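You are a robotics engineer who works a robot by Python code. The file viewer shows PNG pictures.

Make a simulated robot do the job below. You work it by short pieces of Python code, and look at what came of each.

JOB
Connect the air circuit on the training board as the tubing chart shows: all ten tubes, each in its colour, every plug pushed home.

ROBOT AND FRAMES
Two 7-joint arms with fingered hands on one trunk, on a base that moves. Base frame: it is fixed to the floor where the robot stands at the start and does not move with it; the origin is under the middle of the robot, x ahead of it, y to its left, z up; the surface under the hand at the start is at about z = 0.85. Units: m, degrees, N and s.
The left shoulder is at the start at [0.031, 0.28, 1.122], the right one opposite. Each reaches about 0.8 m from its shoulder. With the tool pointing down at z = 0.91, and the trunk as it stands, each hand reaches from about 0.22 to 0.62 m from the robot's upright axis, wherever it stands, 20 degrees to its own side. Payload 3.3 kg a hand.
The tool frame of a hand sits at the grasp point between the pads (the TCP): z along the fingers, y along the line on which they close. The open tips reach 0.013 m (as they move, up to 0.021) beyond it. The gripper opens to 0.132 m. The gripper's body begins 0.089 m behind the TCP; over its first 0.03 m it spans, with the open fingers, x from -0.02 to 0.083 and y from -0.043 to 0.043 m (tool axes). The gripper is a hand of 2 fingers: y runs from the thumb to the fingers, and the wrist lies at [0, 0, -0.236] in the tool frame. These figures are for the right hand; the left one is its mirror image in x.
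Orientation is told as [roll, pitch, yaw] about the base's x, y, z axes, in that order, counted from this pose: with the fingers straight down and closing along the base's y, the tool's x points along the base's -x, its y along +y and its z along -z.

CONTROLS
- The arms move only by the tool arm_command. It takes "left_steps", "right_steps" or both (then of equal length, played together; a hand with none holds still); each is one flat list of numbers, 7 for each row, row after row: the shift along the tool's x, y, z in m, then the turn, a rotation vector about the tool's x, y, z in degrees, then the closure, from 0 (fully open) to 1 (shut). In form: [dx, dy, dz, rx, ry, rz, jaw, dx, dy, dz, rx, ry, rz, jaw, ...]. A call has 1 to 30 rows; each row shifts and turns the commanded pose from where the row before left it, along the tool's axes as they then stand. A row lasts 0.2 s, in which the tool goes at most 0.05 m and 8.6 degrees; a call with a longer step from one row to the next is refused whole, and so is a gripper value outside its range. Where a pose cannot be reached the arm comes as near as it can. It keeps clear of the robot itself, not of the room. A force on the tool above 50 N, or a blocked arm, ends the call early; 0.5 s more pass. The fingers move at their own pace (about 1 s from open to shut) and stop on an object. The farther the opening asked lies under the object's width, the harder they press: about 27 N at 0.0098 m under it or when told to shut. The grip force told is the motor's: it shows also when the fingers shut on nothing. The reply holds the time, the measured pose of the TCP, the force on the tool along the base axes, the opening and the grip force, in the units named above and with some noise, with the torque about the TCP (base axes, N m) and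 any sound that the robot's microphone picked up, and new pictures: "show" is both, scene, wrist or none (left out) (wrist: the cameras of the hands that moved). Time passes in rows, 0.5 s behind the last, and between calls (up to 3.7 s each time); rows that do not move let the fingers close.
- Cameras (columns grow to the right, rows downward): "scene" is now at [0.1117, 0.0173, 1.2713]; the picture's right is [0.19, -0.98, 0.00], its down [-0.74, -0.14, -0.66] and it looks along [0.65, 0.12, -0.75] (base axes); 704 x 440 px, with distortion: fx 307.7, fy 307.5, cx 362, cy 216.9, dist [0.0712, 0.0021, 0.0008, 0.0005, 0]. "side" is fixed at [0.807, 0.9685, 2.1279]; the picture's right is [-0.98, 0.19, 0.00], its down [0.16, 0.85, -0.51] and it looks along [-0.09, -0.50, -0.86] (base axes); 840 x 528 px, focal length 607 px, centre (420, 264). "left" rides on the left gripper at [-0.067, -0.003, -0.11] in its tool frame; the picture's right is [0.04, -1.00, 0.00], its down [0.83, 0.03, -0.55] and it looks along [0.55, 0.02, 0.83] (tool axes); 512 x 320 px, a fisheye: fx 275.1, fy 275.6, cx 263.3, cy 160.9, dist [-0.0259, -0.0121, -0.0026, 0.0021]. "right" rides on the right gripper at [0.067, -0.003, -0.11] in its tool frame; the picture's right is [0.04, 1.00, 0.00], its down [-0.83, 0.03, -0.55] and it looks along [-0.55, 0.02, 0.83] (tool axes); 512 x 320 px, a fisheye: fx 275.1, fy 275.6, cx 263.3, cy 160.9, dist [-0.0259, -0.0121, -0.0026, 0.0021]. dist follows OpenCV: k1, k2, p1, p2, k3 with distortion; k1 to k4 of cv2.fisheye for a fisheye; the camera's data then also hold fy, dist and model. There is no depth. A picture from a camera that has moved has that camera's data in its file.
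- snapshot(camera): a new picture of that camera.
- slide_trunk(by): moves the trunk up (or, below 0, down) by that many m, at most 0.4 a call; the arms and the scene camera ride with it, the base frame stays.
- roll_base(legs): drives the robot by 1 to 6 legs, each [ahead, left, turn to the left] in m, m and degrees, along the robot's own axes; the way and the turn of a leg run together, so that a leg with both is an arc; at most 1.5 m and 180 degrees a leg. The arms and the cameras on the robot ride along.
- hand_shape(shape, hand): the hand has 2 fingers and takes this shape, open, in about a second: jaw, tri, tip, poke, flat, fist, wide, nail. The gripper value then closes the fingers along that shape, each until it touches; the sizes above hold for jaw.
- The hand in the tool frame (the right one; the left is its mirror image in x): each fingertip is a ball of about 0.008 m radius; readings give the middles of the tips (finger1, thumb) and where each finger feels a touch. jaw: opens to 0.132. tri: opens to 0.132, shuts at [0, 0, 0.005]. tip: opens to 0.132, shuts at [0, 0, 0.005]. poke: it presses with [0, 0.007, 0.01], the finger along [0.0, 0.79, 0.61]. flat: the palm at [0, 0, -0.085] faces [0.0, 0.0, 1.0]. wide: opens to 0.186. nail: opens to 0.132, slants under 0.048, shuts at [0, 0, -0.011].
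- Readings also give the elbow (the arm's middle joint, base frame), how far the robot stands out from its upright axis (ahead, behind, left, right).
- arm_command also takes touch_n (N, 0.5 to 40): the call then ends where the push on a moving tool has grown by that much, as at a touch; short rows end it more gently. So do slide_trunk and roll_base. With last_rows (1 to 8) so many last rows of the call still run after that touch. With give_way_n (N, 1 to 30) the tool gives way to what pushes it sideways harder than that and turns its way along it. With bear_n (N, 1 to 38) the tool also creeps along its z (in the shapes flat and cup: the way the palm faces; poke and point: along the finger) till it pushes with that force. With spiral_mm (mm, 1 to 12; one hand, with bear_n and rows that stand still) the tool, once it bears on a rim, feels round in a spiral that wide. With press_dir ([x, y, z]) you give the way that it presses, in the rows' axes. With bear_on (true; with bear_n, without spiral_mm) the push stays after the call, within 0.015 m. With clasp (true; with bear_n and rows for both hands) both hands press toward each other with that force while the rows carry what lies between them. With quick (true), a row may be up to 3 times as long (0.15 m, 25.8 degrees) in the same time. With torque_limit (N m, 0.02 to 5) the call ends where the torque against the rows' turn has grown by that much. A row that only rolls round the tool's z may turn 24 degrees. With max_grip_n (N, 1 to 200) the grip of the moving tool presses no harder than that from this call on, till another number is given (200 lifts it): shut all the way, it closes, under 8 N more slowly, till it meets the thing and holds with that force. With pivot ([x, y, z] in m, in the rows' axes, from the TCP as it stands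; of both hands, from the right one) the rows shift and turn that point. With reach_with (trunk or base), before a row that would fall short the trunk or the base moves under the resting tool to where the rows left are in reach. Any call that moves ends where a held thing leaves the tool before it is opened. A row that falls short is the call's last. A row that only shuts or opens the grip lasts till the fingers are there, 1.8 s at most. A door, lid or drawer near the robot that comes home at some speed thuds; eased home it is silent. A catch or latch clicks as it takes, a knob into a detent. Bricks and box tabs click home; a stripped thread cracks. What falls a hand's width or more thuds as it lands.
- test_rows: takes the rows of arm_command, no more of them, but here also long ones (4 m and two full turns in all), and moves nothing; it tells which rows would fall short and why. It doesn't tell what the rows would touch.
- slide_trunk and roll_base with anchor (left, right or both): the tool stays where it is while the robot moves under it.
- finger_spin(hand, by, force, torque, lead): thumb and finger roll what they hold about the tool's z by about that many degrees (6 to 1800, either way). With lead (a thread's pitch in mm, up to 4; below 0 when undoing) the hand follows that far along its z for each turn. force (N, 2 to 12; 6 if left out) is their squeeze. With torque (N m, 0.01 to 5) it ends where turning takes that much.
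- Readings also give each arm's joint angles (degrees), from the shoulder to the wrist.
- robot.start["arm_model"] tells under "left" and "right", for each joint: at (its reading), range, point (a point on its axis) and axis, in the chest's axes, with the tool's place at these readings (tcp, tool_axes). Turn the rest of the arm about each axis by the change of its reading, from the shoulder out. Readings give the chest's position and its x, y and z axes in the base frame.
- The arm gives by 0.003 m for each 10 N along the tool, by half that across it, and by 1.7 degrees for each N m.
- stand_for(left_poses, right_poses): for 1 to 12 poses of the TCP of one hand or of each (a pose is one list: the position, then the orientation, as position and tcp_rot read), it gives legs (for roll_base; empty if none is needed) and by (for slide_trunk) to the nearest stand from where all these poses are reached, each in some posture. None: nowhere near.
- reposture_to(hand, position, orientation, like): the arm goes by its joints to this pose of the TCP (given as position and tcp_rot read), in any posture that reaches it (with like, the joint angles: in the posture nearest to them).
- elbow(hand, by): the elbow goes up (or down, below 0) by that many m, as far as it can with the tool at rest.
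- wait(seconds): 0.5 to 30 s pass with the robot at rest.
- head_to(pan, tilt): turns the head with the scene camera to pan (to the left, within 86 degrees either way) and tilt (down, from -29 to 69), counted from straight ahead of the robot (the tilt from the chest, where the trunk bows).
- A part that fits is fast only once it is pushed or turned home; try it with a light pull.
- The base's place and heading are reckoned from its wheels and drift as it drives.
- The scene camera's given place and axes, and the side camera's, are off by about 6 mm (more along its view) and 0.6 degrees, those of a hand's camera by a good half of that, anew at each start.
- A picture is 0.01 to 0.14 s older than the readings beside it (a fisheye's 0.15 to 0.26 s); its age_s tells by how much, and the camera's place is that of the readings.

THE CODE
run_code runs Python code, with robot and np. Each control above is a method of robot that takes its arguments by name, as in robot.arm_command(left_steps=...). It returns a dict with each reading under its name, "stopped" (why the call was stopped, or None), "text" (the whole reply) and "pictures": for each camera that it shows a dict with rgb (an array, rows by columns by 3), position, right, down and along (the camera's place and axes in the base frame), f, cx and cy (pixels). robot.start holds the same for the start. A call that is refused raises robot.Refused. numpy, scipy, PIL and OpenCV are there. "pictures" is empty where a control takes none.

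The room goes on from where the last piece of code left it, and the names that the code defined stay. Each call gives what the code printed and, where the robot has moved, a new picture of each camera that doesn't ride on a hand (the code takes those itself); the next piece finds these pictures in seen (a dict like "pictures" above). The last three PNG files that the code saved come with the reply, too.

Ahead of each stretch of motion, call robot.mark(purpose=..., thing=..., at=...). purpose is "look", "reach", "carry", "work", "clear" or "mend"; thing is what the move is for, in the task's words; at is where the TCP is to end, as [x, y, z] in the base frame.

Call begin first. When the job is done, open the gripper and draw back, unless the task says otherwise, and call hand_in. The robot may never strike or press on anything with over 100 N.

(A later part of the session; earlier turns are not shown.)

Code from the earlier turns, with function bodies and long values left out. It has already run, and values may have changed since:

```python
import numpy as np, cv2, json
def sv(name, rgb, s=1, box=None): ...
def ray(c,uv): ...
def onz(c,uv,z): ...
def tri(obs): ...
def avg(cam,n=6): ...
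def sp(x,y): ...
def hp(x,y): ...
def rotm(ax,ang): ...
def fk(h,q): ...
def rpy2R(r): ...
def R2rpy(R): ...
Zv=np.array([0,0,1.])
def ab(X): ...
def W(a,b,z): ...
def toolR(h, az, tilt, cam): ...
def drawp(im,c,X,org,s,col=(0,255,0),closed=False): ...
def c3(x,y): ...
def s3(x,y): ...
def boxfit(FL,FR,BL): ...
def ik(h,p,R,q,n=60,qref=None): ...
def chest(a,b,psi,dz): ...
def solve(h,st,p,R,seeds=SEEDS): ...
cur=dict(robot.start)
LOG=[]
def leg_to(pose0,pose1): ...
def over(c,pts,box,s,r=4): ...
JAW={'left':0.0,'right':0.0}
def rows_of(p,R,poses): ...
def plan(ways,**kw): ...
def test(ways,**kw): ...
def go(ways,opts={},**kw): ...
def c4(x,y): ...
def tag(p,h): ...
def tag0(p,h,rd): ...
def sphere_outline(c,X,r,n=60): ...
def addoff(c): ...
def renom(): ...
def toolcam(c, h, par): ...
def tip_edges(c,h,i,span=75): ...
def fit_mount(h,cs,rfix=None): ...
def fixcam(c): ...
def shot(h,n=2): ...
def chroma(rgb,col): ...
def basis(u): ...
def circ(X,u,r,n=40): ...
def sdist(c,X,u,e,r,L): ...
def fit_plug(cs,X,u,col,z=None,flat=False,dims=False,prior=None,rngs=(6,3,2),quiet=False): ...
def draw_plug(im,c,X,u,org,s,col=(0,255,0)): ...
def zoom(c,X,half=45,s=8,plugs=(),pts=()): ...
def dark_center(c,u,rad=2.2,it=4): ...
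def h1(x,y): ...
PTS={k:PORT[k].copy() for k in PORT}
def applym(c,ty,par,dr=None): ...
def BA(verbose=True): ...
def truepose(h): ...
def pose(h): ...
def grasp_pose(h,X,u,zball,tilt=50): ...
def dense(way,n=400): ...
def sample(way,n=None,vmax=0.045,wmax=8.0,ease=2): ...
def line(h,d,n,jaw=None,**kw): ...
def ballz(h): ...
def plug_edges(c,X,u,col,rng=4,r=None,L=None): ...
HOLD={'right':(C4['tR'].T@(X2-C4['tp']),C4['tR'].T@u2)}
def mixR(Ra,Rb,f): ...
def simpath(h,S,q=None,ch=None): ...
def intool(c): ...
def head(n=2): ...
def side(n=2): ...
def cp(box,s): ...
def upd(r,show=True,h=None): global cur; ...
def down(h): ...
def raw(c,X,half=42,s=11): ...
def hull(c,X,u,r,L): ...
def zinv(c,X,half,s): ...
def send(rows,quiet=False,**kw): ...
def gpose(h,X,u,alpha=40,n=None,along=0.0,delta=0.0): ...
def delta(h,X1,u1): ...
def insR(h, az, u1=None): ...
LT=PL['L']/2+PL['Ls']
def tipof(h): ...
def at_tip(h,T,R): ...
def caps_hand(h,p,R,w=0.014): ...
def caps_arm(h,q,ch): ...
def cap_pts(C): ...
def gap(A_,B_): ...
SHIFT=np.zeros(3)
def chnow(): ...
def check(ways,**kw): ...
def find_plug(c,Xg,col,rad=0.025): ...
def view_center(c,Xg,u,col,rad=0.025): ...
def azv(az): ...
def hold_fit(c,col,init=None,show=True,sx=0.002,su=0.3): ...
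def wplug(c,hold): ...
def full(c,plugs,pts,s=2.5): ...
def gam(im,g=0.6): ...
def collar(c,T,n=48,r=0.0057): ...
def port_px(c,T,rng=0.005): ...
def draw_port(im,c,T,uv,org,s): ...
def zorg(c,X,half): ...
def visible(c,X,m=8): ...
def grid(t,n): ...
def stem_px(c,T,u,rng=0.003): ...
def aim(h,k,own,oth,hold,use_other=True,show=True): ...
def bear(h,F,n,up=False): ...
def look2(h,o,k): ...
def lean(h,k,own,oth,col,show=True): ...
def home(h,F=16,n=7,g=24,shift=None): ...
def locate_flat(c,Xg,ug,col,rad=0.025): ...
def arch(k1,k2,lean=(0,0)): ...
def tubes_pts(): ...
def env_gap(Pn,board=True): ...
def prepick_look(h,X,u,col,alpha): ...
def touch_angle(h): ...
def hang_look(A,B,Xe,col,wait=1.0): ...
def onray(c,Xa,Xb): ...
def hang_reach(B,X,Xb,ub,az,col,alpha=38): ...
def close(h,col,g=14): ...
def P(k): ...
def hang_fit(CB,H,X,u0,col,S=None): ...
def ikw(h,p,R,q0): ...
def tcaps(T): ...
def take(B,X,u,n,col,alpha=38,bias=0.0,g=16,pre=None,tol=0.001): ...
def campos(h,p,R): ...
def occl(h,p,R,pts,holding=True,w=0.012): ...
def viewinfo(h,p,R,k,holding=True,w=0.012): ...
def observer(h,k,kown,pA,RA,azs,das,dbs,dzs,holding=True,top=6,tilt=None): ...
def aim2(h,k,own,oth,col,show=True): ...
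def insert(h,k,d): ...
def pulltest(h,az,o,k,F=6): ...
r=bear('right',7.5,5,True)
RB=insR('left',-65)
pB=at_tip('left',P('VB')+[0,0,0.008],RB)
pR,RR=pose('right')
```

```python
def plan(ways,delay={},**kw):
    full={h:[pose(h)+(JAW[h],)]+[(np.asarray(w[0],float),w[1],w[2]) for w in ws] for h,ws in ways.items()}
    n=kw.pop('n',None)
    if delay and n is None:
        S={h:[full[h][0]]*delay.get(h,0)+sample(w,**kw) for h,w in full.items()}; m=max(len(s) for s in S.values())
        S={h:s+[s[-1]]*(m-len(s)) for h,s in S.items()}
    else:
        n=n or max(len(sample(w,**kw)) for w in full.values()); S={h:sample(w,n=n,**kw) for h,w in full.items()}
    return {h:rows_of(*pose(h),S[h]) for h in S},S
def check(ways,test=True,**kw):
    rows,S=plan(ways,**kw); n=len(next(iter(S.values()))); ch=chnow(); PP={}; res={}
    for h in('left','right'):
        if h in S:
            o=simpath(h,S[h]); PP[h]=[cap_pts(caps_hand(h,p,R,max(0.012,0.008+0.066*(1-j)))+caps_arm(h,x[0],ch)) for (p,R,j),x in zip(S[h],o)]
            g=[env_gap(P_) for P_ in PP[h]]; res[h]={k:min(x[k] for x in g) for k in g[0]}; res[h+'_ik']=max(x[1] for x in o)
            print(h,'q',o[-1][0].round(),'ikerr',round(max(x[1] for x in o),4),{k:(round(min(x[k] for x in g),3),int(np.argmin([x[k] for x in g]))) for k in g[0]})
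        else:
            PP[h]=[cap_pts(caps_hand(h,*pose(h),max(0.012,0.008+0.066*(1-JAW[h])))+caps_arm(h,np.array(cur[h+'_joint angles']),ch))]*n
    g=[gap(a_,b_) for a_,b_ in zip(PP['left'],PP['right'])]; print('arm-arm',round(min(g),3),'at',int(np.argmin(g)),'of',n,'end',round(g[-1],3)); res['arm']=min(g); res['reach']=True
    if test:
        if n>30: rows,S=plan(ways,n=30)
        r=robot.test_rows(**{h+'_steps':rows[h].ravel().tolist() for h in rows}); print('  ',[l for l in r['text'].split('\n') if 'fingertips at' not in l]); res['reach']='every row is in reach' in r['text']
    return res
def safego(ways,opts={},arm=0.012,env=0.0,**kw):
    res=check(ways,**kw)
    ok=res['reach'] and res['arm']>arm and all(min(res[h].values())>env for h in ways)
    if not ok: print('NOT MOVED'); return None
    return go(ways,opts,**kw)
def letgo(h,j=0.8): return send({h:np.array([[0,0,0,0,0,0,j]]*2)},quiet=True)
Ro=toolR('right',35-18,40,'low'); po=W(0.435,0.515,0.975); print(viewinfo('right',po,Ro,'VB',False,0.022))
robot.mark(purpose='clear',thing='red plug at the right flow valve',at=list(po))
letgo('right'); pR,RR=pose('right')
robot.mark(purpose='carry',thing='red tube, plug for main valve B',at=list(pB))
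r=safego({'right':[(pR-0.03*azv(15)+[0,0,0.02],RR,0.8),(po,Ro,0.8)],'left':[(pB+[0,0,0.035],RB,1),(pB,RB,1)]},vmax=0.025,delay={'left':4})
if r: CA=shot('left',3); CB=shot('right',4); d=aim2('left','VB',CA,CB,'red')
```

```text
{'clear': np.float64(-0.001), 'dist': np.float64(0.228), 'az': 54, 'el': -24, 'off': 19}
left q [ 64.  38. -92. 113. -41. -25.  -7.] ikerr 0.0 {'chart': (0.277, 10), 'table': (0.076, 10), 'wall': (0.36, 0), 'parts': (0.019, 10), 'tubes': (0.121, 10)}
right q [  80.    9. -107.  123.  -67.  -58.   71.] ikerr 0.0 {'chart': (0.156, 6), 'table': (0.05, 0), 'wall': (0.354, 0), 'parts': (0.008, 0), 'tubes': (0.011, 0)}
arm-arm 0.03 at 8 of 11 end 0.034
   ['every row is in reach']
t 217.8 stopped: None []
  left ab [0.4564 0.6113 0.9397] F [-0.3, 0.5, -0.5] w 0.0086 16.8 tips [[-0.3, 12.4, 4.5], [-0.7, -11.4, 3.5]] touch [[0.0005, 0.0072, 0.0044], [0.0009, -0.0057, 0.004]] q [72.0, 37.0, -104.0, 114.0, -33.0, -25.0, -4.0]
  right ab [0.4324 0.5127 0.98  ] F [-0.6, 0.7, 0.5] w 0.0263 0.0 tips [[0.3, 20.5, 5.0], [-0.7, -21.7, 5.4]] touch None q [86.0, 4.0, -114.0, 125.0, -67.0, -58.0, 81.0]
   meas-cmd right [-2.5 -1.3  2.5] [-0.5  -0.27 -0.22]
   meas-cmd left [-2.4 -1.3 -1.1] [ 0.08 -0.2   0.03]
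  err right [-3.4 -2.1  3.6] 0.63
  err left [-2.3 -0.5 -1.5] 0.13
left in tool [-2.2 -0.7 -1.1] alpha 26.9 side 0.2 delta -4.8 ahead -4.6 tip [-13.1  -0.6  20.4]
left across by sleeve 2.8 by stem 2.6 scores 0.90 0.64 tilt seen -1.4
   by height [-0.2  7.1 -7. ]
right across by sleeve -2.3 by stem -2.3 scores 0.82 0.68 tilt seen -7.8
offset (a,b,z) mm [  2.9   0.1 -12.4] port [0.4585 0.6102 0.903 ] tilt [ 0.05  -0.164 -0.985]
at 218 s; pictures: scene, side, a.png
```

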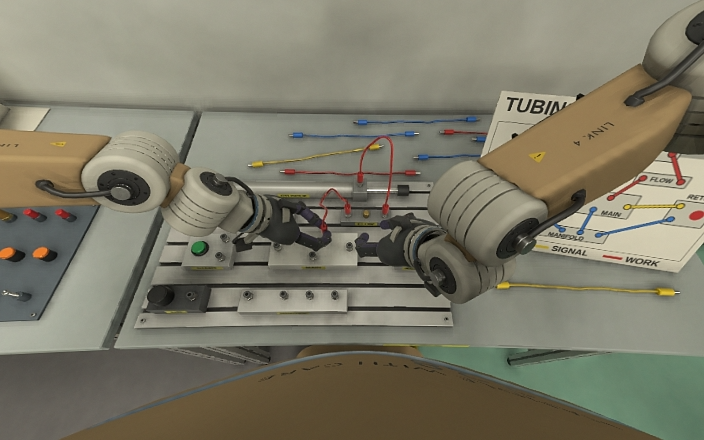

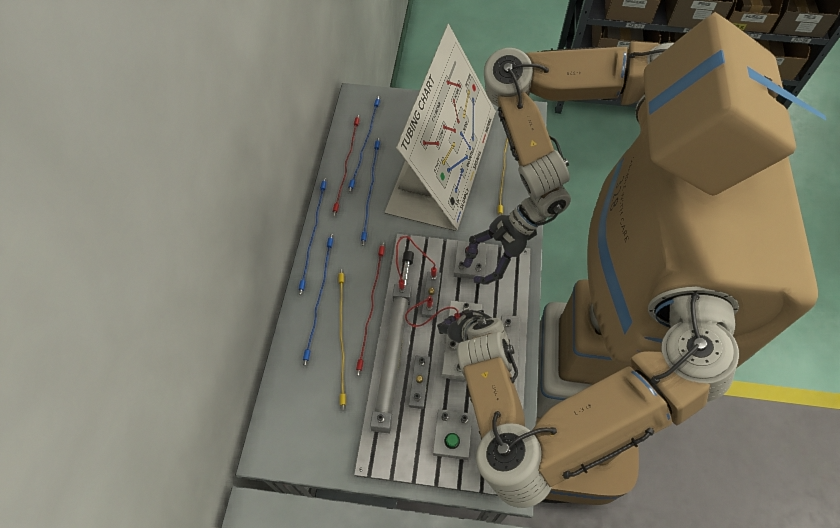

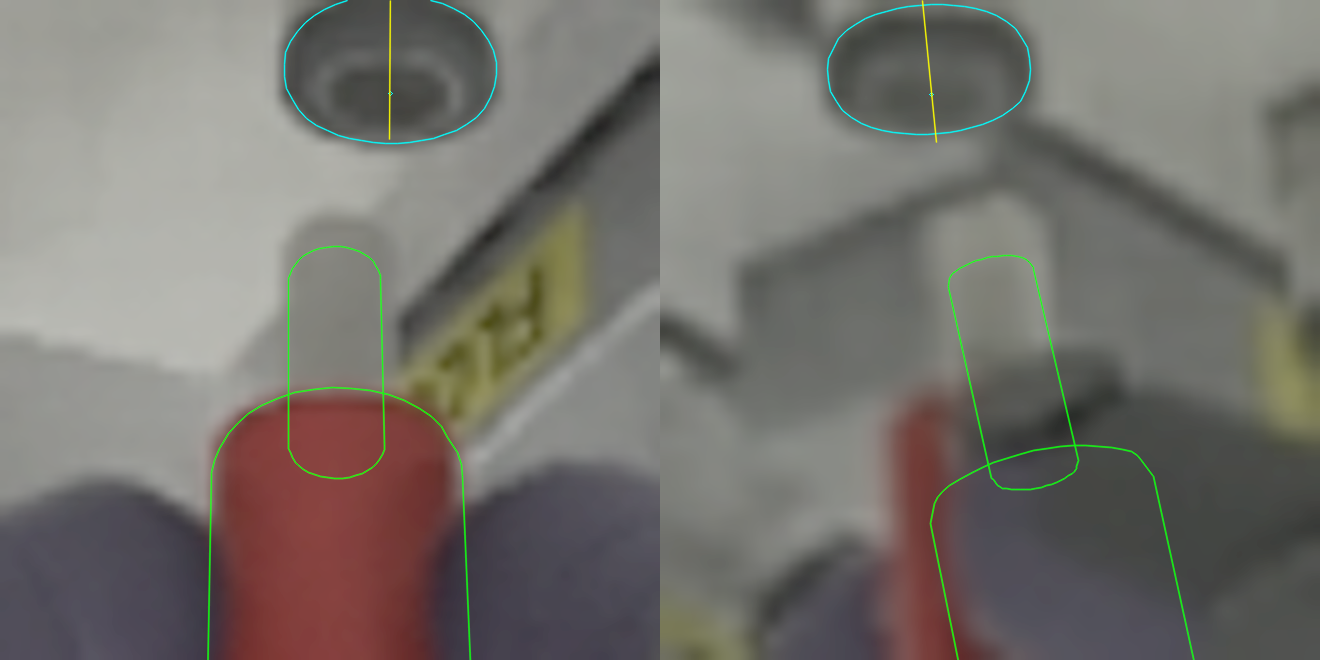

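```python
HOLD['left']=(np.array([0.0005,-0.0002,0.0037]),np.array([-np.sin(np.radians(37)),-0.02,np.cos(np.radians(37))])); HOLD['left']=(HOLD['left'][0],HOLD['left'][1]/np.linalg.norm(HOLD['left'][1]))
own_full=gam(zoom(intool(CA),HOLD['left'][0],60,6,[HOLD['left']]))
def pulltest(h,az,F=7.5,n=7):
    Fv=np.array(cur[h+'_contact_force'])
    line(h,np.array([0,0,0.0005*max(Fv[2],0)+0.001])+0.002*azv(az),2,quiet=True); r=bear(h,F,n,True); return r
def seat(h,o,k,d,az,thing):
    robot.mark(purpose='work',thing=thing,at=list(pose(h)[0]+d+[0,0,-0.013]))
    dep=insert(h,k,d); ok=False
    if dep>0.003:
        ok=home(h,16,8,26,-0.001*azv(az))
        if ok: pulltest(h,az)
    print('snap',ok); return ok
d=W(0.0029,0.0001,-0.0103)
ok=seat('left','right','VB',d,-65,'red plug into main valve port B')
sv('a.png',np.hstack([look2('left','right','VB'),own_full]))
```

```text
t 220.0 stopped: stopped in row 8 (left hand): the force on the tool changed by as much as was asked; the commanded pose now lies on the row's line, as far along as the tool got []
  left ab [0.4609 0.6114 0.9276] F [-1.9, -0.8, -0.1] w 0.0086 16.2 tips [[-0.3, 12.4, 4.5], [-0.7, -11.4, 3.5]] touch [[-0.0001, 0.0075, 0.0046], [-0.0004, -0.006, 0.0033]] q [70.0, 37.0, -104.0, 112.0, -31.0, -24.0, -6.0]
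depth 1.2
snap False
at 220 s; pictures: scene, side, a.png
```

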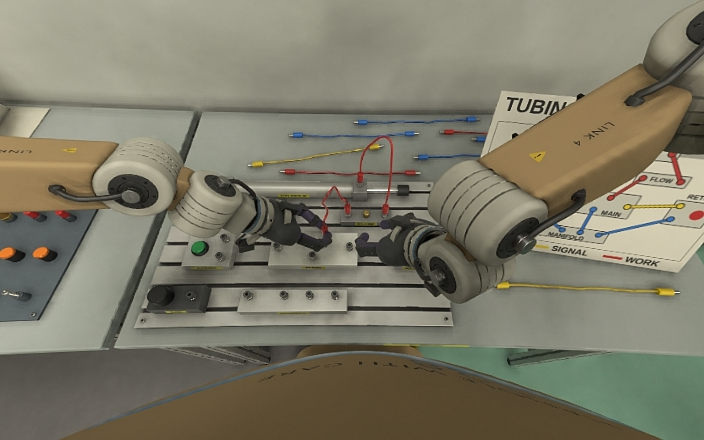

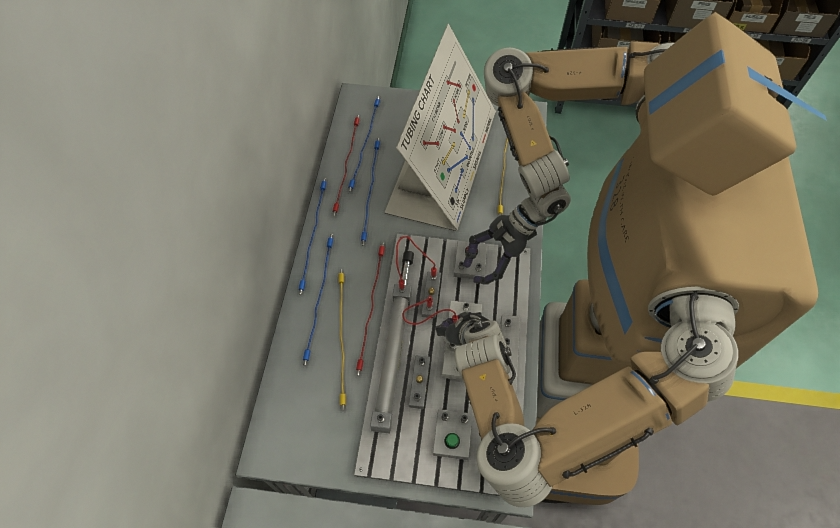

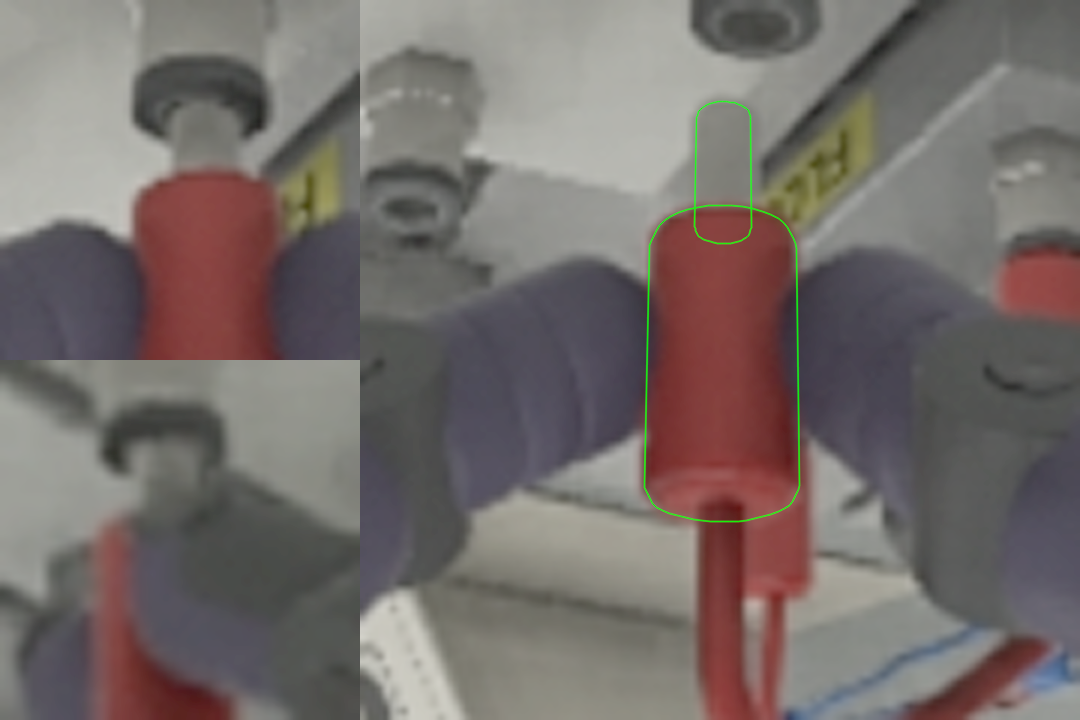

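```python
ok=home('left',16,8,26,W(-0.001,0.0003,0))
if ok: pulltest('left',-65)
sv('a.png',look2('left','right','VB'))
```

```text
t 221.7 stopped: None []
  left ab [0.4594 0.611  0.9223] F [-4.3, 1.8, 14.7] w 0.0103 25.6 tips [[-0.6, 11.8, 3.9], [0.2, -10.5, 2.5]] touch [[0.0001, 0.0082, 0.0039], [0.001, -0.0054, 0.0026]] q [69.0, 37.0, -104.0, 110.0, -30.0, -24.0, -8.0]
sank 7.9
at 222 s; pictures: scene, side, a.png
```

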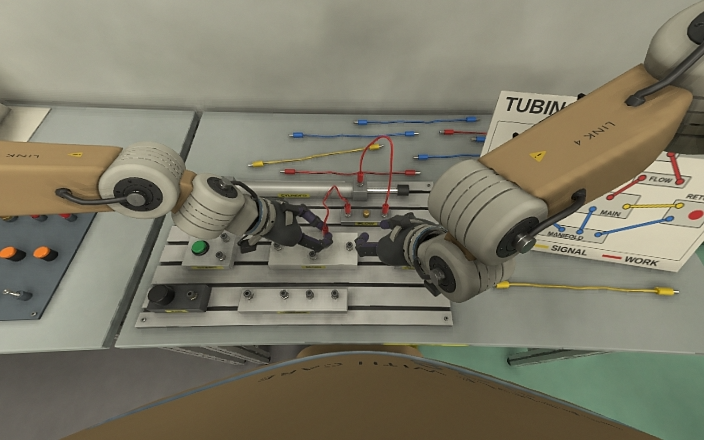

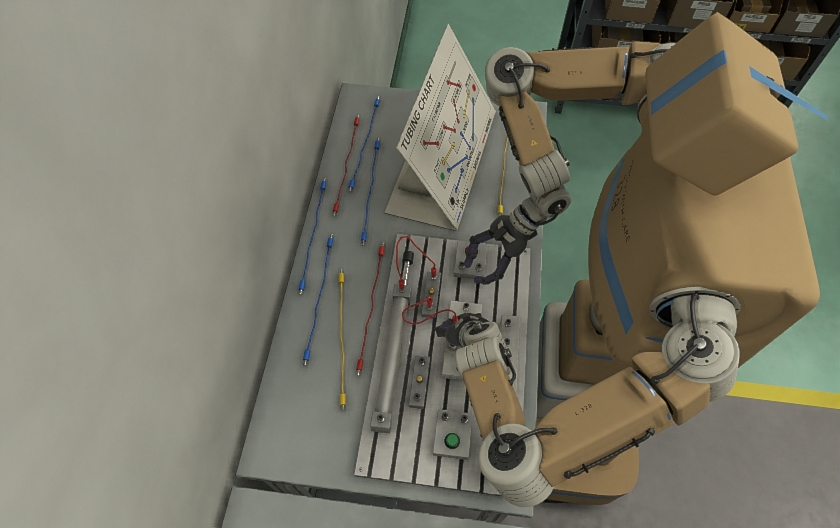

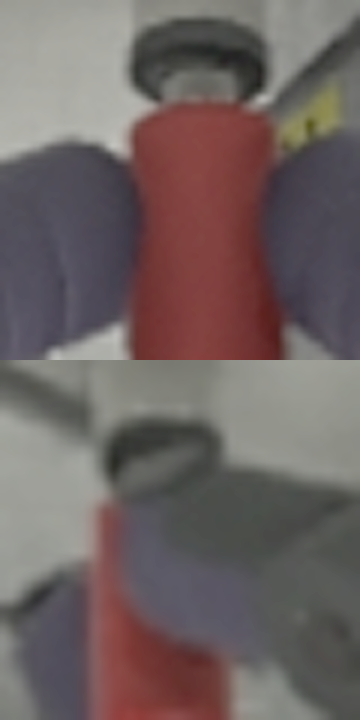

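```python
ok=home('left',16,7,27,0.003*azv(155))
if ok: pulltest('left',-65)
sv('a.png',look2('left','right','VB'))
```

```text
t 223.3 stopped: None ['heard: snap']
  left ab [0.4588 0.6117 0.9174] F [1.0, -0.7, 17.0] w 0.0097 26.9 tips [[-0.6, 11.8, 3.9], [0.8, -11.2, 4.3]] touch [[0.0001, 0.0066, 0.0042], [-0.0004, -0.0061, 0.0035]] q [68.0, 37.0, -104.0, 110.0, -29.0, -24.0, -9.0]
sank 2.9
t 225.8 stopped: None ['heard: pop']
  left ab [0.4594 0.6126 0.9306] F [0.3, -0.5, 0.4] w 0.0091 27.1 tips [[0.1, 11.0, 4.5], [0.8, -11.2, 4.3]] touch [[0.0001, 0.0073, 0.0037], [0.0005, -0.0055, 0.0043]] q [70.0, 37.0, -103.0, 113.0, -32.0, -24.0, -6.0]
moved 12.4
at 226 s; pictures: scene, side, a.png
```

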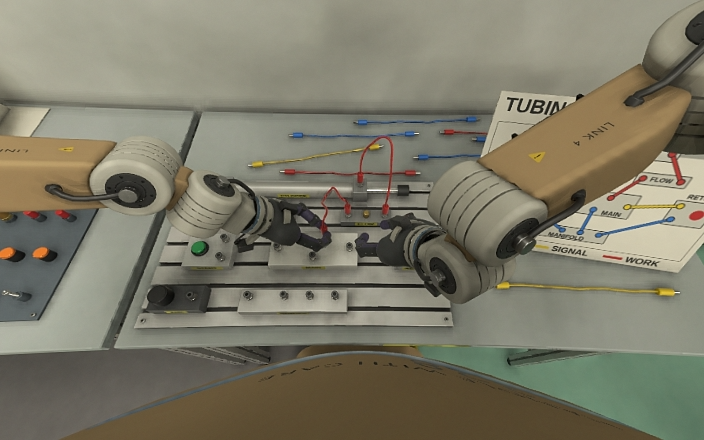

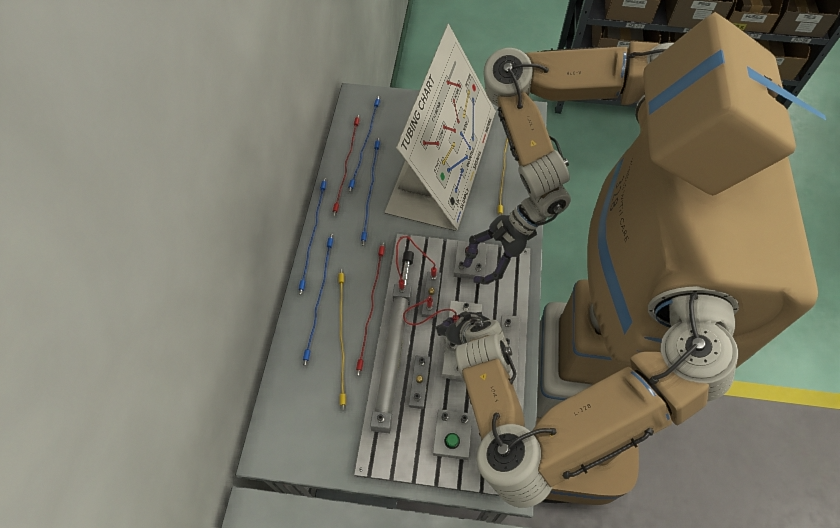

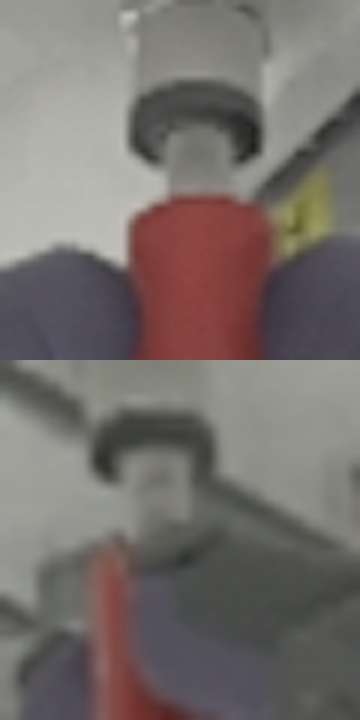

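```python
for L in LOG:
    if 'left_fingertips' not in L: continue
    if 71<L['time']<114 or L['time']>206:
        print(L['time'],*[(h[0],(ab(np.array(L[h+'_position']))*1000).round(1).tolist(),L[h+'_contact_force'],L.get(h+'_mean force')) for h in('left','right') if np.linalg.norm(L[h+'_contact_force'])>2], L.get('heard'))
CA=shot('left',3); CB=shot('right',4)
sv('a.png',np.hstack([gam(zoom(CA,P('VB')+[0,0,0.012],40,8)),gam(zoom(CB,P('VB')+[0,0,0.012],32,10,pts=[W(.4585,.6102,z) for z in(.89,.903,.915,.94)]))]))
```

```text
71.7 None
73.0 ('l', [588.2, 541.7, 938.6], [0.0, 0.9, 10.7], [0.35, 0.63, 6.89]) None
74.8 ('l', [588.2, 541.7, 933.3], [-0.1, 1.6, 10.3], [-0.42, 1.46, 12.84]) snap
76.4 ('l', [587.3, 543.1, 939.1], [0.5, 0.7, -4.2], [-0.21, 0.44, -1.14]) None
78.2 None
79.5 None
81.7 None
83.5 ('r', [522.1, 486.8, 920.0], [-1.9, -2.4, 16.1], [-2.18, -2.28, 13.16]) None
85.2 ('r', [522.9, 487.1, 917.9], [-3.2, -1.2, 21.4], [-3.18, -2.21, 20.01]) None
87.0 ('r', [521.2, 484.5, 912.8], [0.3, 0.2, 14.7], [0.21, 0.17, 12.16]) snap
88.2 ('r', [519.4, 483.9, 913.8], [1.7, 0.9, -6.9], [1.73, 0.94, -2.95]) None
89.0 ('r', [521.4, 485.5, 913.6], [0.9, 1.1, 10.1], [1.2, 0.56, 3.69]) None
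90.4 None
91.7 None
92.2 None
94.8 ('l', [585.6, 544.4, 940.2], [0.5, 2.7, 0.9], [0.32, 0.48, 0.28]) None
96.8 ('l', [585.9, 544.5, 933.1], [-0.2, 4.7, 17.2], [0.71, 3.76, 12.92]) None
97.5 ('l', [585.6, 544.9, 933.4], [0.7, 2.3, 10.7], None) None
99.3 ('l', [585.5, 545.3, 934.2], [2.5, 0.3, 0.6], None) None
100.6 ('l', [585.3, 545.4, 934.7], [1.9, 1.5, -0.9], None) None
101.9 ('l', [584.2, 544.7, 937.6], [0.7, 1.1, -5.3], [0.31, 1.24, -3.89]) None
103.3 ('l', [586.3, 543.4, 944.1], [0.8, 1.3, -4.2], [1.01, 1.65, -5.41]) None
104.3 pop
106.3 ('l', [585.7, 546.8, 943.8], [0.0, -0.8, -2.5], None) None
108.3 ('l', [585.3, 546.4, 934.4], [-1.4, 1.2, 16.2], [-0.56, -0.16, 12.23]) snap
109.1 ('l', [586.3, 546.4, 936.3], [-0.2, -2.0, 3.0], None) None
110.1 ('l', [585.4, 547.3, 935.7], [1.3, -3.6, -3.1], [0.61, -3.29, -2.62]) None
111.3 ('l', [585.2, 547.5, 935.9], [0.0, -4.2, -5.9], [1.17, -4.05, -5.35]) None
113.0 ('l', [585.2, 547.4, 937.0], [1.9, -1.1, -7.2], [0.16, -0.43, -7.01]) None
207.3 ('r', [517.2, 567.4, 917.6], [-0.3, 0.7, -2.9], None) None
209.4 ('r', [517.6, 567.3, 909.9], [1.9, 0.5, 11.6], [1.95, 0.06, 12.82]) snap
210.4 ('r', [516.7, 566.8, 910.7], [4.5, 2.0, -1.8], None) None
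211.6 ('r', [516.5, 566.8, 911.1], [4.5, 1.0, -4.7], [4.58, 1.6, -5.38]) None
212.8 ('r', [517.0, 566.7, 911.6], [4.3, 0.5, -7.3], [5.2, 1.66, -7.33]) None
215.3 None
217.8 None
220.0 ('l', [460.9, 611.4, 927.6], [-1.9, -0.8, -0.1], None) None
221.7 ('l', [459.4, 611.0, 922.3], [-4.3, 1.8, 14.7], [-3.29, 1.74, 14.34]) None
223.3 ('l', [458.8, 611.7, 917.4], [1.0, -0.7, 17.0], [-0.64, -0.65, 11.3]) snap
224.0 None
225.8 pop
at 226 s; pictures: a.png
```

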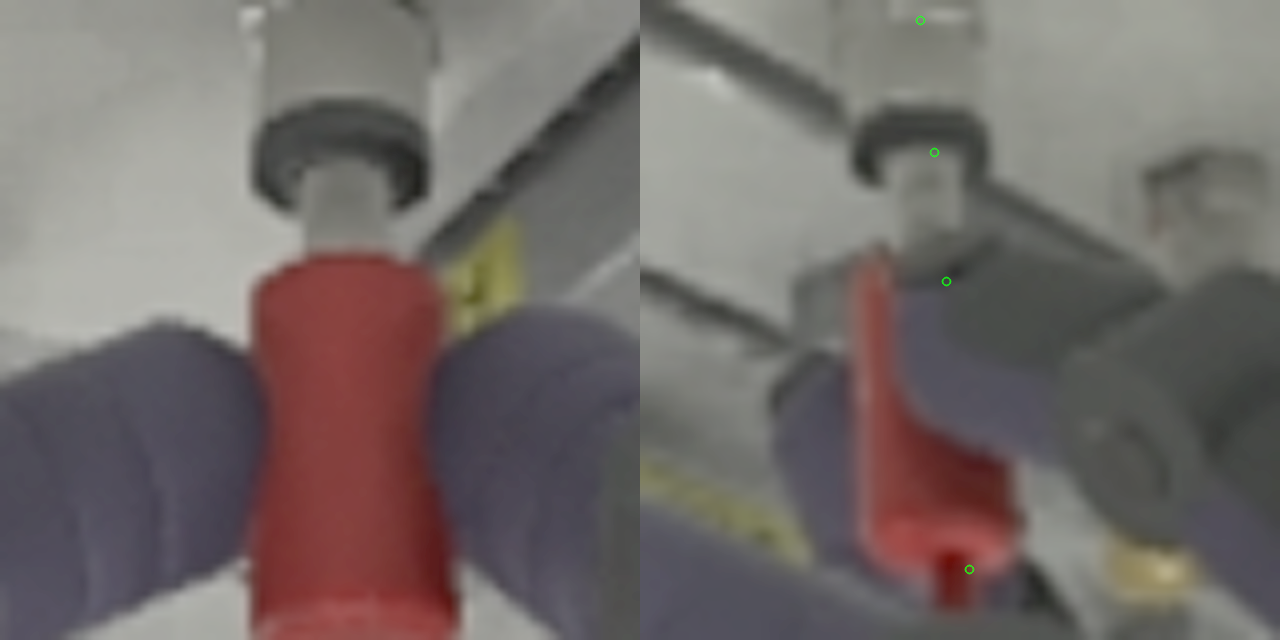

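```python
def mforce(h): return np.array(cur.get(h+'_mean force') or cur[h+'_contact_force'])
def pulltest(h,az,F=7.2):
    Fv=np.array(cur[h+'_contact_force']); z0=pose(h)[0][2]
    line(h,np.array([0,0,0.00055*max(Fv[2],0)+0.001])+0.0004*np.r_[Fv[:2],0]+0.002*azv(az),2,quiet=True); r=bear(h,F,6,True)
    for i in range(2):
        Fm=mforce(h); print('pull',Fm,'rose %.1f'%((pose(h)[0][2]-z0)*1000))
        if 'pop' in r['text'] or pose(h)[0][2]-z0>0.0055: print('FREED'); return False
        Fe=np.array(cur[h+'_contact_force'])
        if np.linalg.norm(Fm[:2])<2.5 and min(Fm[2],(Fm[2]+Fe[2])/2)<-6.2: print('HOLDS'); return True
        p,R=pose(h); rows=np.array([[0,0,0,0,0,0,1.0]]*5); 
        if np.linalg.norm(Fm[:2])>1.5: rows[0,:3]=R.T@np.r_[Fm[:2],0]*0.00045
        r=send({h:rows},bear_n=F+0.3,press_dir=list(-np.array(down(h))))
    Fm=mforce(h); print('pull',Fm,'rose %.1f'%((pose(h)[0][2]-z0)*1000)); ok='pop' not in r['text'] and pose(h)[0][2]-z0<0.0055 and Fm[2]<-6; print('HOLDS' if ok else 'UNSURE'); return ok
robot.mark(purpose='work',thing='red plug into main valve port B',at=list(pose('left')[0]-[0,0,0.013]))
ok=home('left',16,10,26,0.001*azv(140))
if ok: pulltest('left',-65)
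sv('a.png',look2('left','right','VB'))
```

```text
t 228.0 stopped: None ['heard: snap']
  left ab [0.4591 0.612  0.9178] F [-0.8, -1.1, 12.7] w 0.0094 26.0 tips [[-1.0, 12.6, 3.3], [0.8, -11.2, 4.3]] touch [[-0.0003, 0.0067, 0.0037], [0.0005, -0.0057, 0.004]] q [68.0, 37.0, -104.0, 110.0, -29.0, -24.0, -9.0]
sank 12.6
t 230.6 stopped: None []
  left ab [0.4587 0.6103 0.9276] F [0.0, 1.3, 0.5] w 0.0093 25.8 tips [[1.0, 11.0, 3.9], [0.8, -11.2, 4.3]] touch [[0.0004, 0.007, 0.0045], [0.0006, -0.0054, 0.0043]] q [70.0, 36.0, -103.0, 112.0, -32.0, -25.0, -7.0]
moved 6.0
pull [ 0.1   2.4  -3.36] rose 8.7
FREED
at 231 s; pictures: scene, side, a.png
```

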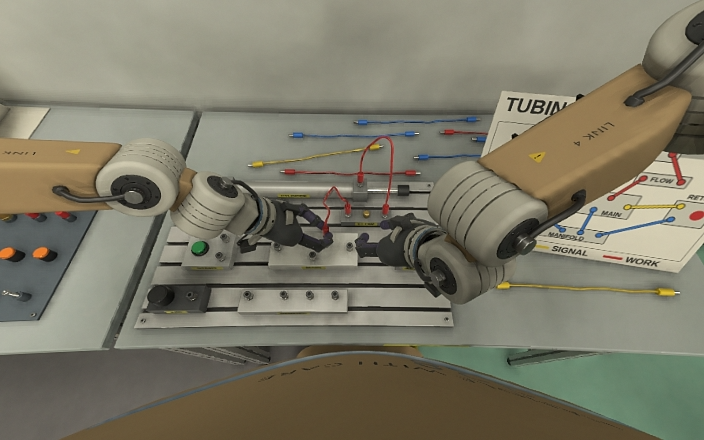

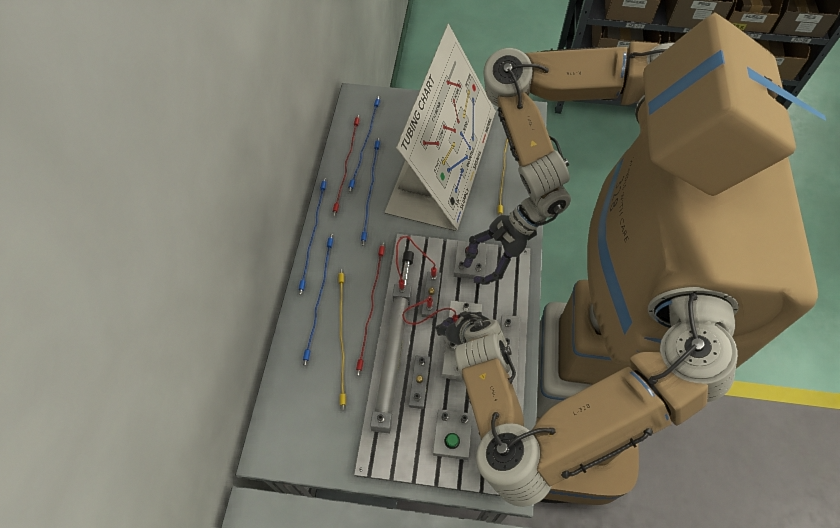

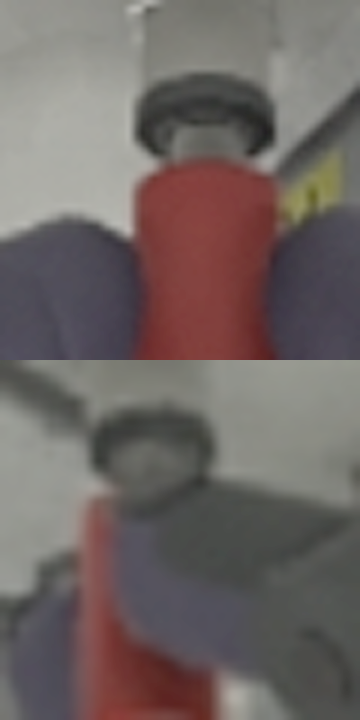

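```python
robot.mark(purpose='work',thing='red plug into main valve port B',at=list(pose('left')[0]-[0,0,0.01]))
r=line('left',np.array([0,0,0.004])+0.001*azv(140),2)
ok=home('left',20,12,30)
print(mforce('left')); CA=shot('left',3); CB=shot('right',4)
sv('a.png',np.hstack([gam(zoom(CA,P('VB')+[0,0,0.008],40,8)),gam(zoom(CB,P('VB')+[0,0,0.008],32,10,pts=[W(.4585,.6102,z) for z in(.89,.903,.915,.94)]))]))
```

```text
t 232.1 stopped: None ['heard: pop']
  left ab [0.4581 0.6116 0.93  ] F [0.9, 0.9, 1.8] w 0.0093 26.0 tips [[1.0, 11.0, 3.9], [0.8, -11.2, 4.3]] touch [[0.0003, 0.0064, 0.0039], [-0.0003, -0.0058, 0.0037]] q [70.0, 37.0, -103.0, 112.0, -32.0, -25.0, -6.0]
   meas-cmd left [-2.   0.7 -0.1] [ 0.01  0.1  -0.01]
t 234.6 stopped: None ['heard: snap']
  left ab [0.4597 0.6109 0.9179] F [0.4, 2.4, 19.4] w 0.0101 27.2 tips [[-0.2, 12.5, 4.3], [-0.1, -9.7, 3.0]] touch [[-0.0001, 0.0068, 0.0036], [-0.0004, -0.0047, 0.0035]] q [68.0, 37.0, -103.0, 110.0, -29.0, -24.0, -10.0]
sank 12.9
[ 1.62  1.43 13.66]
at 235 s; pictures: scene, side, a.png
```

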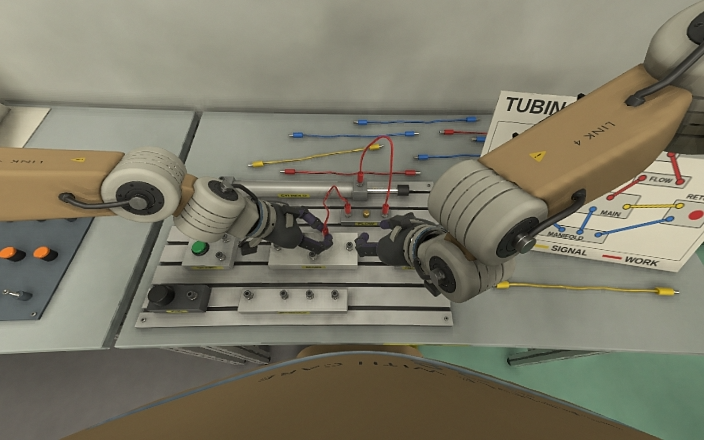

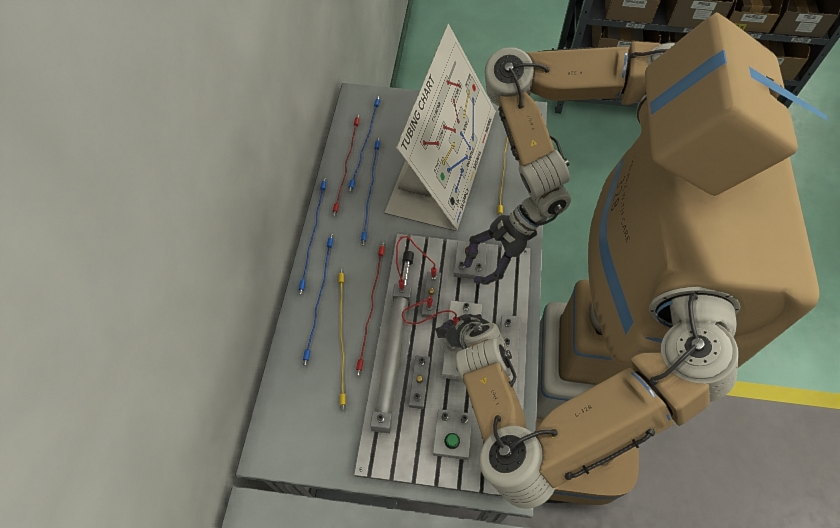

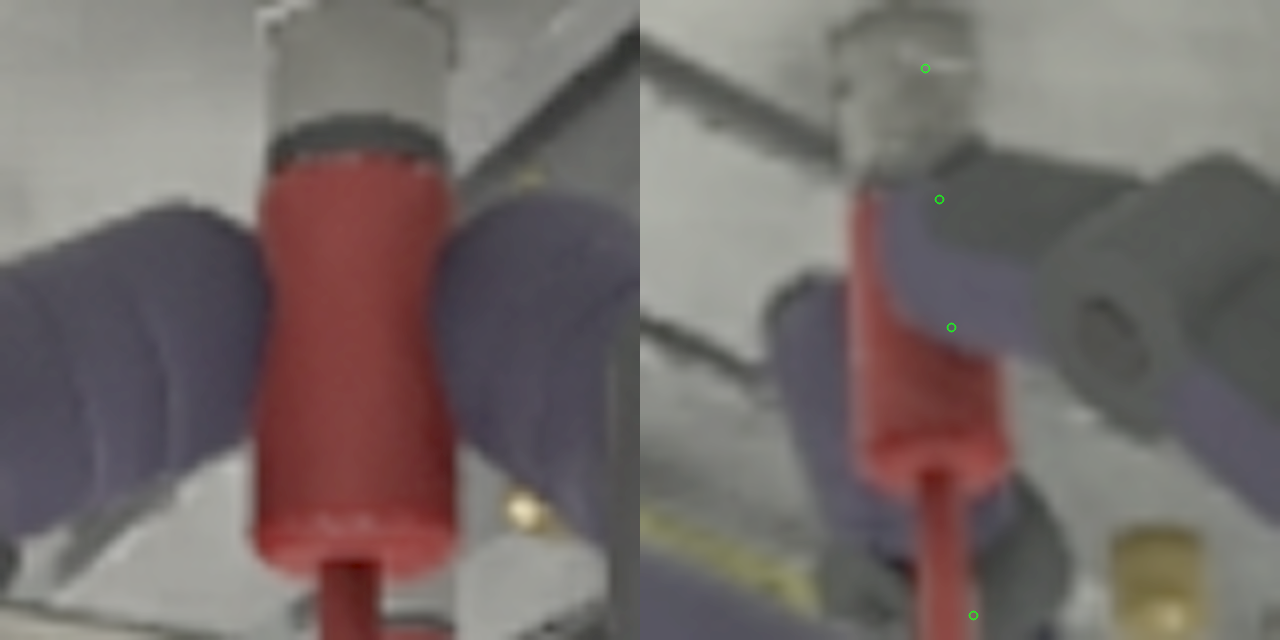

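```python
h='left'; Fv=np.array(cur[h+'_contact_force']); z0=pose(h)[0][2]
line(h,np.array([0,0,0.0095])+0.002*azv(-65),3,quiet=True); print(cur[h+'_contact_force'],(pose(h)[0][2]-z0)*1000)
for i in range(4):
    p,R=pose(h); r=send({h:np.array([list(R.T@np.array([0,0,0.0015]))+[0,0,0,1.0]]+[[0,0,0,0,0,0,1.0]]*2)},quiet=True); F=mforce(h); print(F,round((pose(h)[0][2]-z0)*1000,1),r.get('heard'))
    if F[2]<-6.5 or pose(h)[0][2]-z0>0.005: break
sv('a.png',look2('left','right','VB'))
```

```text
[0.4, 3.7, 4.1] 1.1865478066923618
[ 1.4   2.87 -0.37] 0.6 None
[ 1.04  2.26 -0.49] 1.0 None
[ 1.44  2.2  -2.95] 2.1 None
[ 2.12  2.15 -4.08] 2.3 None
at 238 s; pictures: scene, side, a.png
```

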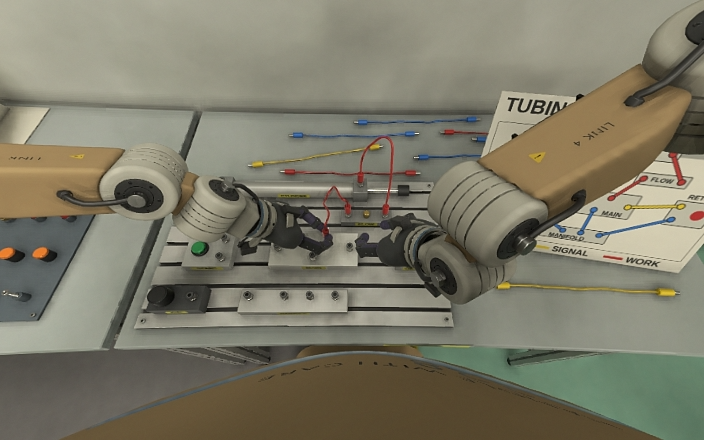

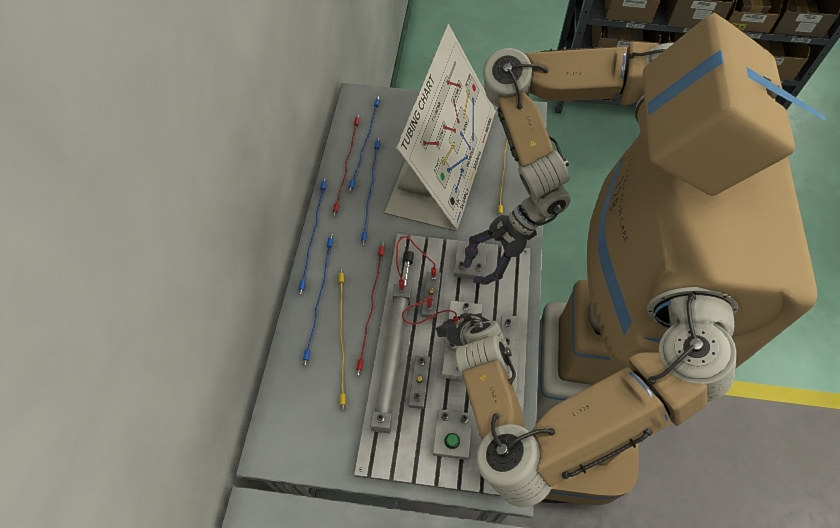

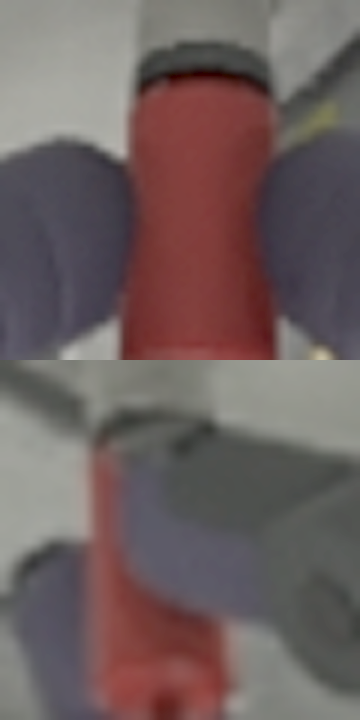

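```python
for i in range(3):
    p,R=pose(h); r=send({h:np.array([list(R.T@np.array([0.0003,0.0003,0.002]))+[0,0,0,1.0]]+[[0,0,0,0,0,0,1.0]]*2)},quiet=True); F=mforce(h); print(F,round((pose(h)[0][2]-z0)*1000,1),r.get('heard'))
    if F[2]<-6.5 or pose(h)[0][2]-z0>0.0045: break
sv('a.png',look2('left','right','VB'))
```

```text
[ 1.62  2.06 -4.27] 4.5 None
[ 0.03  1.82 -0.42] 12.0 pop
at 240 s; pictures: scene, side, a.png
```

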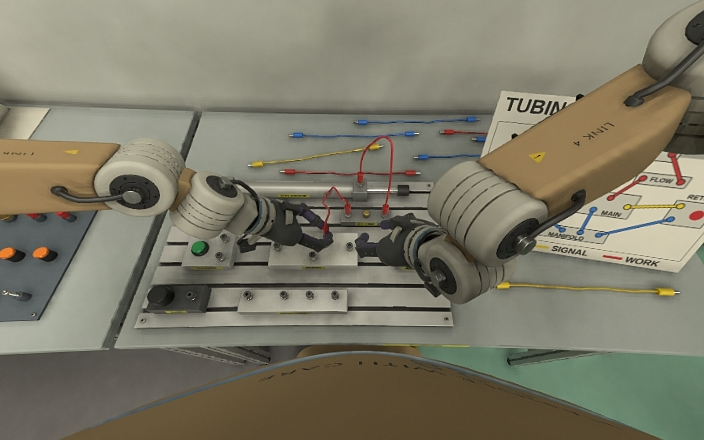

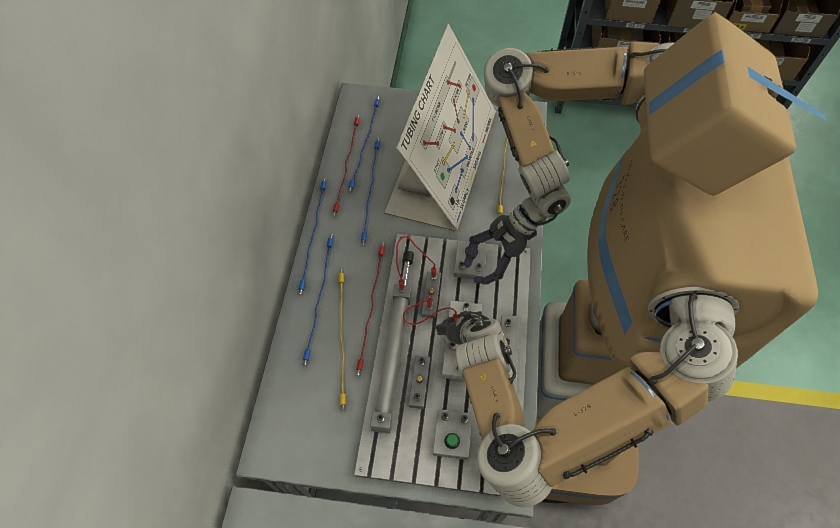

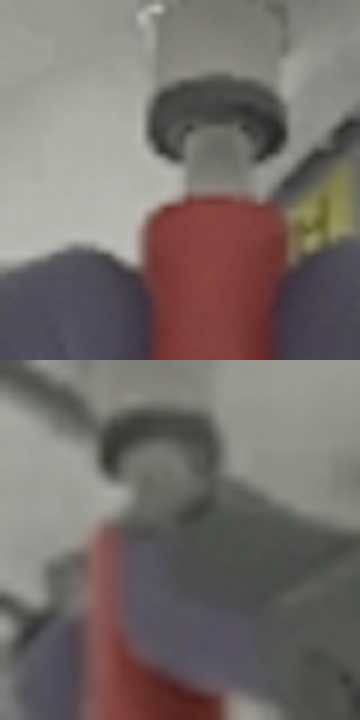

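```python
robot.mark(purpose='mend',thing='red plug that did not catch in port B',at=list(pose('left')[0]+[0,0,0.008]))
r=line('left',np.array([0,0,0.008]),2)
CA=shot('left',3); CB=shot('right',4)
H0=HOLD['left']
def aim2(h,k,own,oth,col,show=True,su=0.02,sx=0.001):
    hold=hold_fit(own,col,su=su,sx=sx)[:2]
    X,u=wplug(own,hold); T=X+u*LT; P0=PTS[k]+SHIFT+[0,0,0.0015]; rows=[]; rhs=[]; tiles=[]
    for c in (own,oth):
        if c is None: continue
        pu,s1=port_px(c,P0); dp=ray(c,pu)[0]; lat=np.cross(Zv,dp); lat/=np.linalg.norm(lat); Xc,uc=X,u
        if c is not own:
            cc=dict(c); cc['tp'],cc['tR'],cc['tips']=own['tp'],own['tR'],own['tips']; D=np.linalg.norm(X-c['position'])
            Xc,uc=fit_plug([cc],X,u,col,prior=lambda x,v:np.r_[(v-u)/0.03,(np.linalg.norm(x-c['position'])-D)/0.001,(x-X)/0.002],rngs=(4,3,2),quiet=True)
        Tc=Xc+uc*LT; su_,s2=stem_px(c,Tc,uc,0.001); off0=-(Tc-c['position'])@lat; ds=ray(c,su_)[0]; off1=-(ds@lat)*np.linalg.norm(Tc-c['position'])
        off=off1 if s2>0.72 else (off0+off1)/2 if s2>0.62 else off0
        print(c['hand'],'across by sleeve %.1f by stem %.1f'%(off0*1000,off1*1000),'scores %.2f %.2f'%(s1,s2),'tilt seen %.1f'%np.degrees(uc@lat),'mm per pic px %.3f'%(np.linalg.norm(Tc-c['position'])/c['f']*1000/(9 if c is own else 12)))
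        rows.append(lat[:2]); rhs.append(off); hf=24 if c is not own else 32; s=576//(2*hf)
        M=T+[0,0,0.002]; im=gam(zoom(c,M,hf,s,[(Xc,uc)])); o=zorg(c,M,hf); draw_port(im,c,P0,pu,o,s); Pz=c['position']+dp*np.linalg.norm(P0-c['position']); drawp(im,c,[Pz-0.008*Zv,Pz+0.006*Zv],o,s,(255,255,0)); tiles.append(im)
        if c is own: ownray=dp; single=onz(c,pu,P0[2])[0]-T; print('   by height',(ab(single)*1000).round(1))
    global AIM; AIM=(np.array(rows),np.array(rhs))
    if len(rows)==2:
        d=np.linalg.solve(np.array(rows),np.array(rhs)); t=np.linalg.norm(T[:2]+d-own['position'][:2])/np.linalg.norm(ownray[:2]); d=np.r_[d,own['position'][2]+t*ownray[2]-T[2]]
    else: d=single
    print('offset (a,b,z) mm',(ab(d)*1000).round(1),'port',ab(T+d),'tilt',ab(u).round(3))
    if show: sv('a.png',np.hstack(tiles))
    return d
PTS['VB']=W(0.4585,0.6102,0.902)
d=aim2('left','VB',CA,CB,'red')
```

```text
t 240.6 stopped: None []
  left ab [0.4592 0.6102 0.9368] F [0.5, 0.2, 0.6] w 0.0092 26.9 tips [[0.0, 12.0, 4.4], [-0.3, -11.4, 4.2]] touch [[-0.0005, 0.0069, 0.0042], [-0.0001, -0.0055, 0.0045]] q [70.0, 37.0, -102.0, 113.0, -34.0, -25.0, -5.0]
   meas-cmd left [-3.7  0.1 -8.8] [ 0.53 -0.07 -0.14]
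left in tool [ 0.2 -0.1  2. ] alpha 37.5 side -0.9 delta -1.8 ahead -2.6 tip [-14.5  -0.5  21.1]
left across by sleeve -0.1 by stem -0.2 scores 0.89 0.78 tilt seen -0.5 mm per pic px 0.059
   by height [ 0.8 -2.2 -6.7]
right across by sleeve 1.6 by stem 1.4 scores 0.86 0.78 tilt seen 0.6 mm per pic px 0.069
offset (a,b,z) mm [-0.8  1.2 -4.2] port [0.457 0.61  0.906] tilt [-0.014  0.011 -1.   ]
at 241 s; pictures: scene, side, a.png
```

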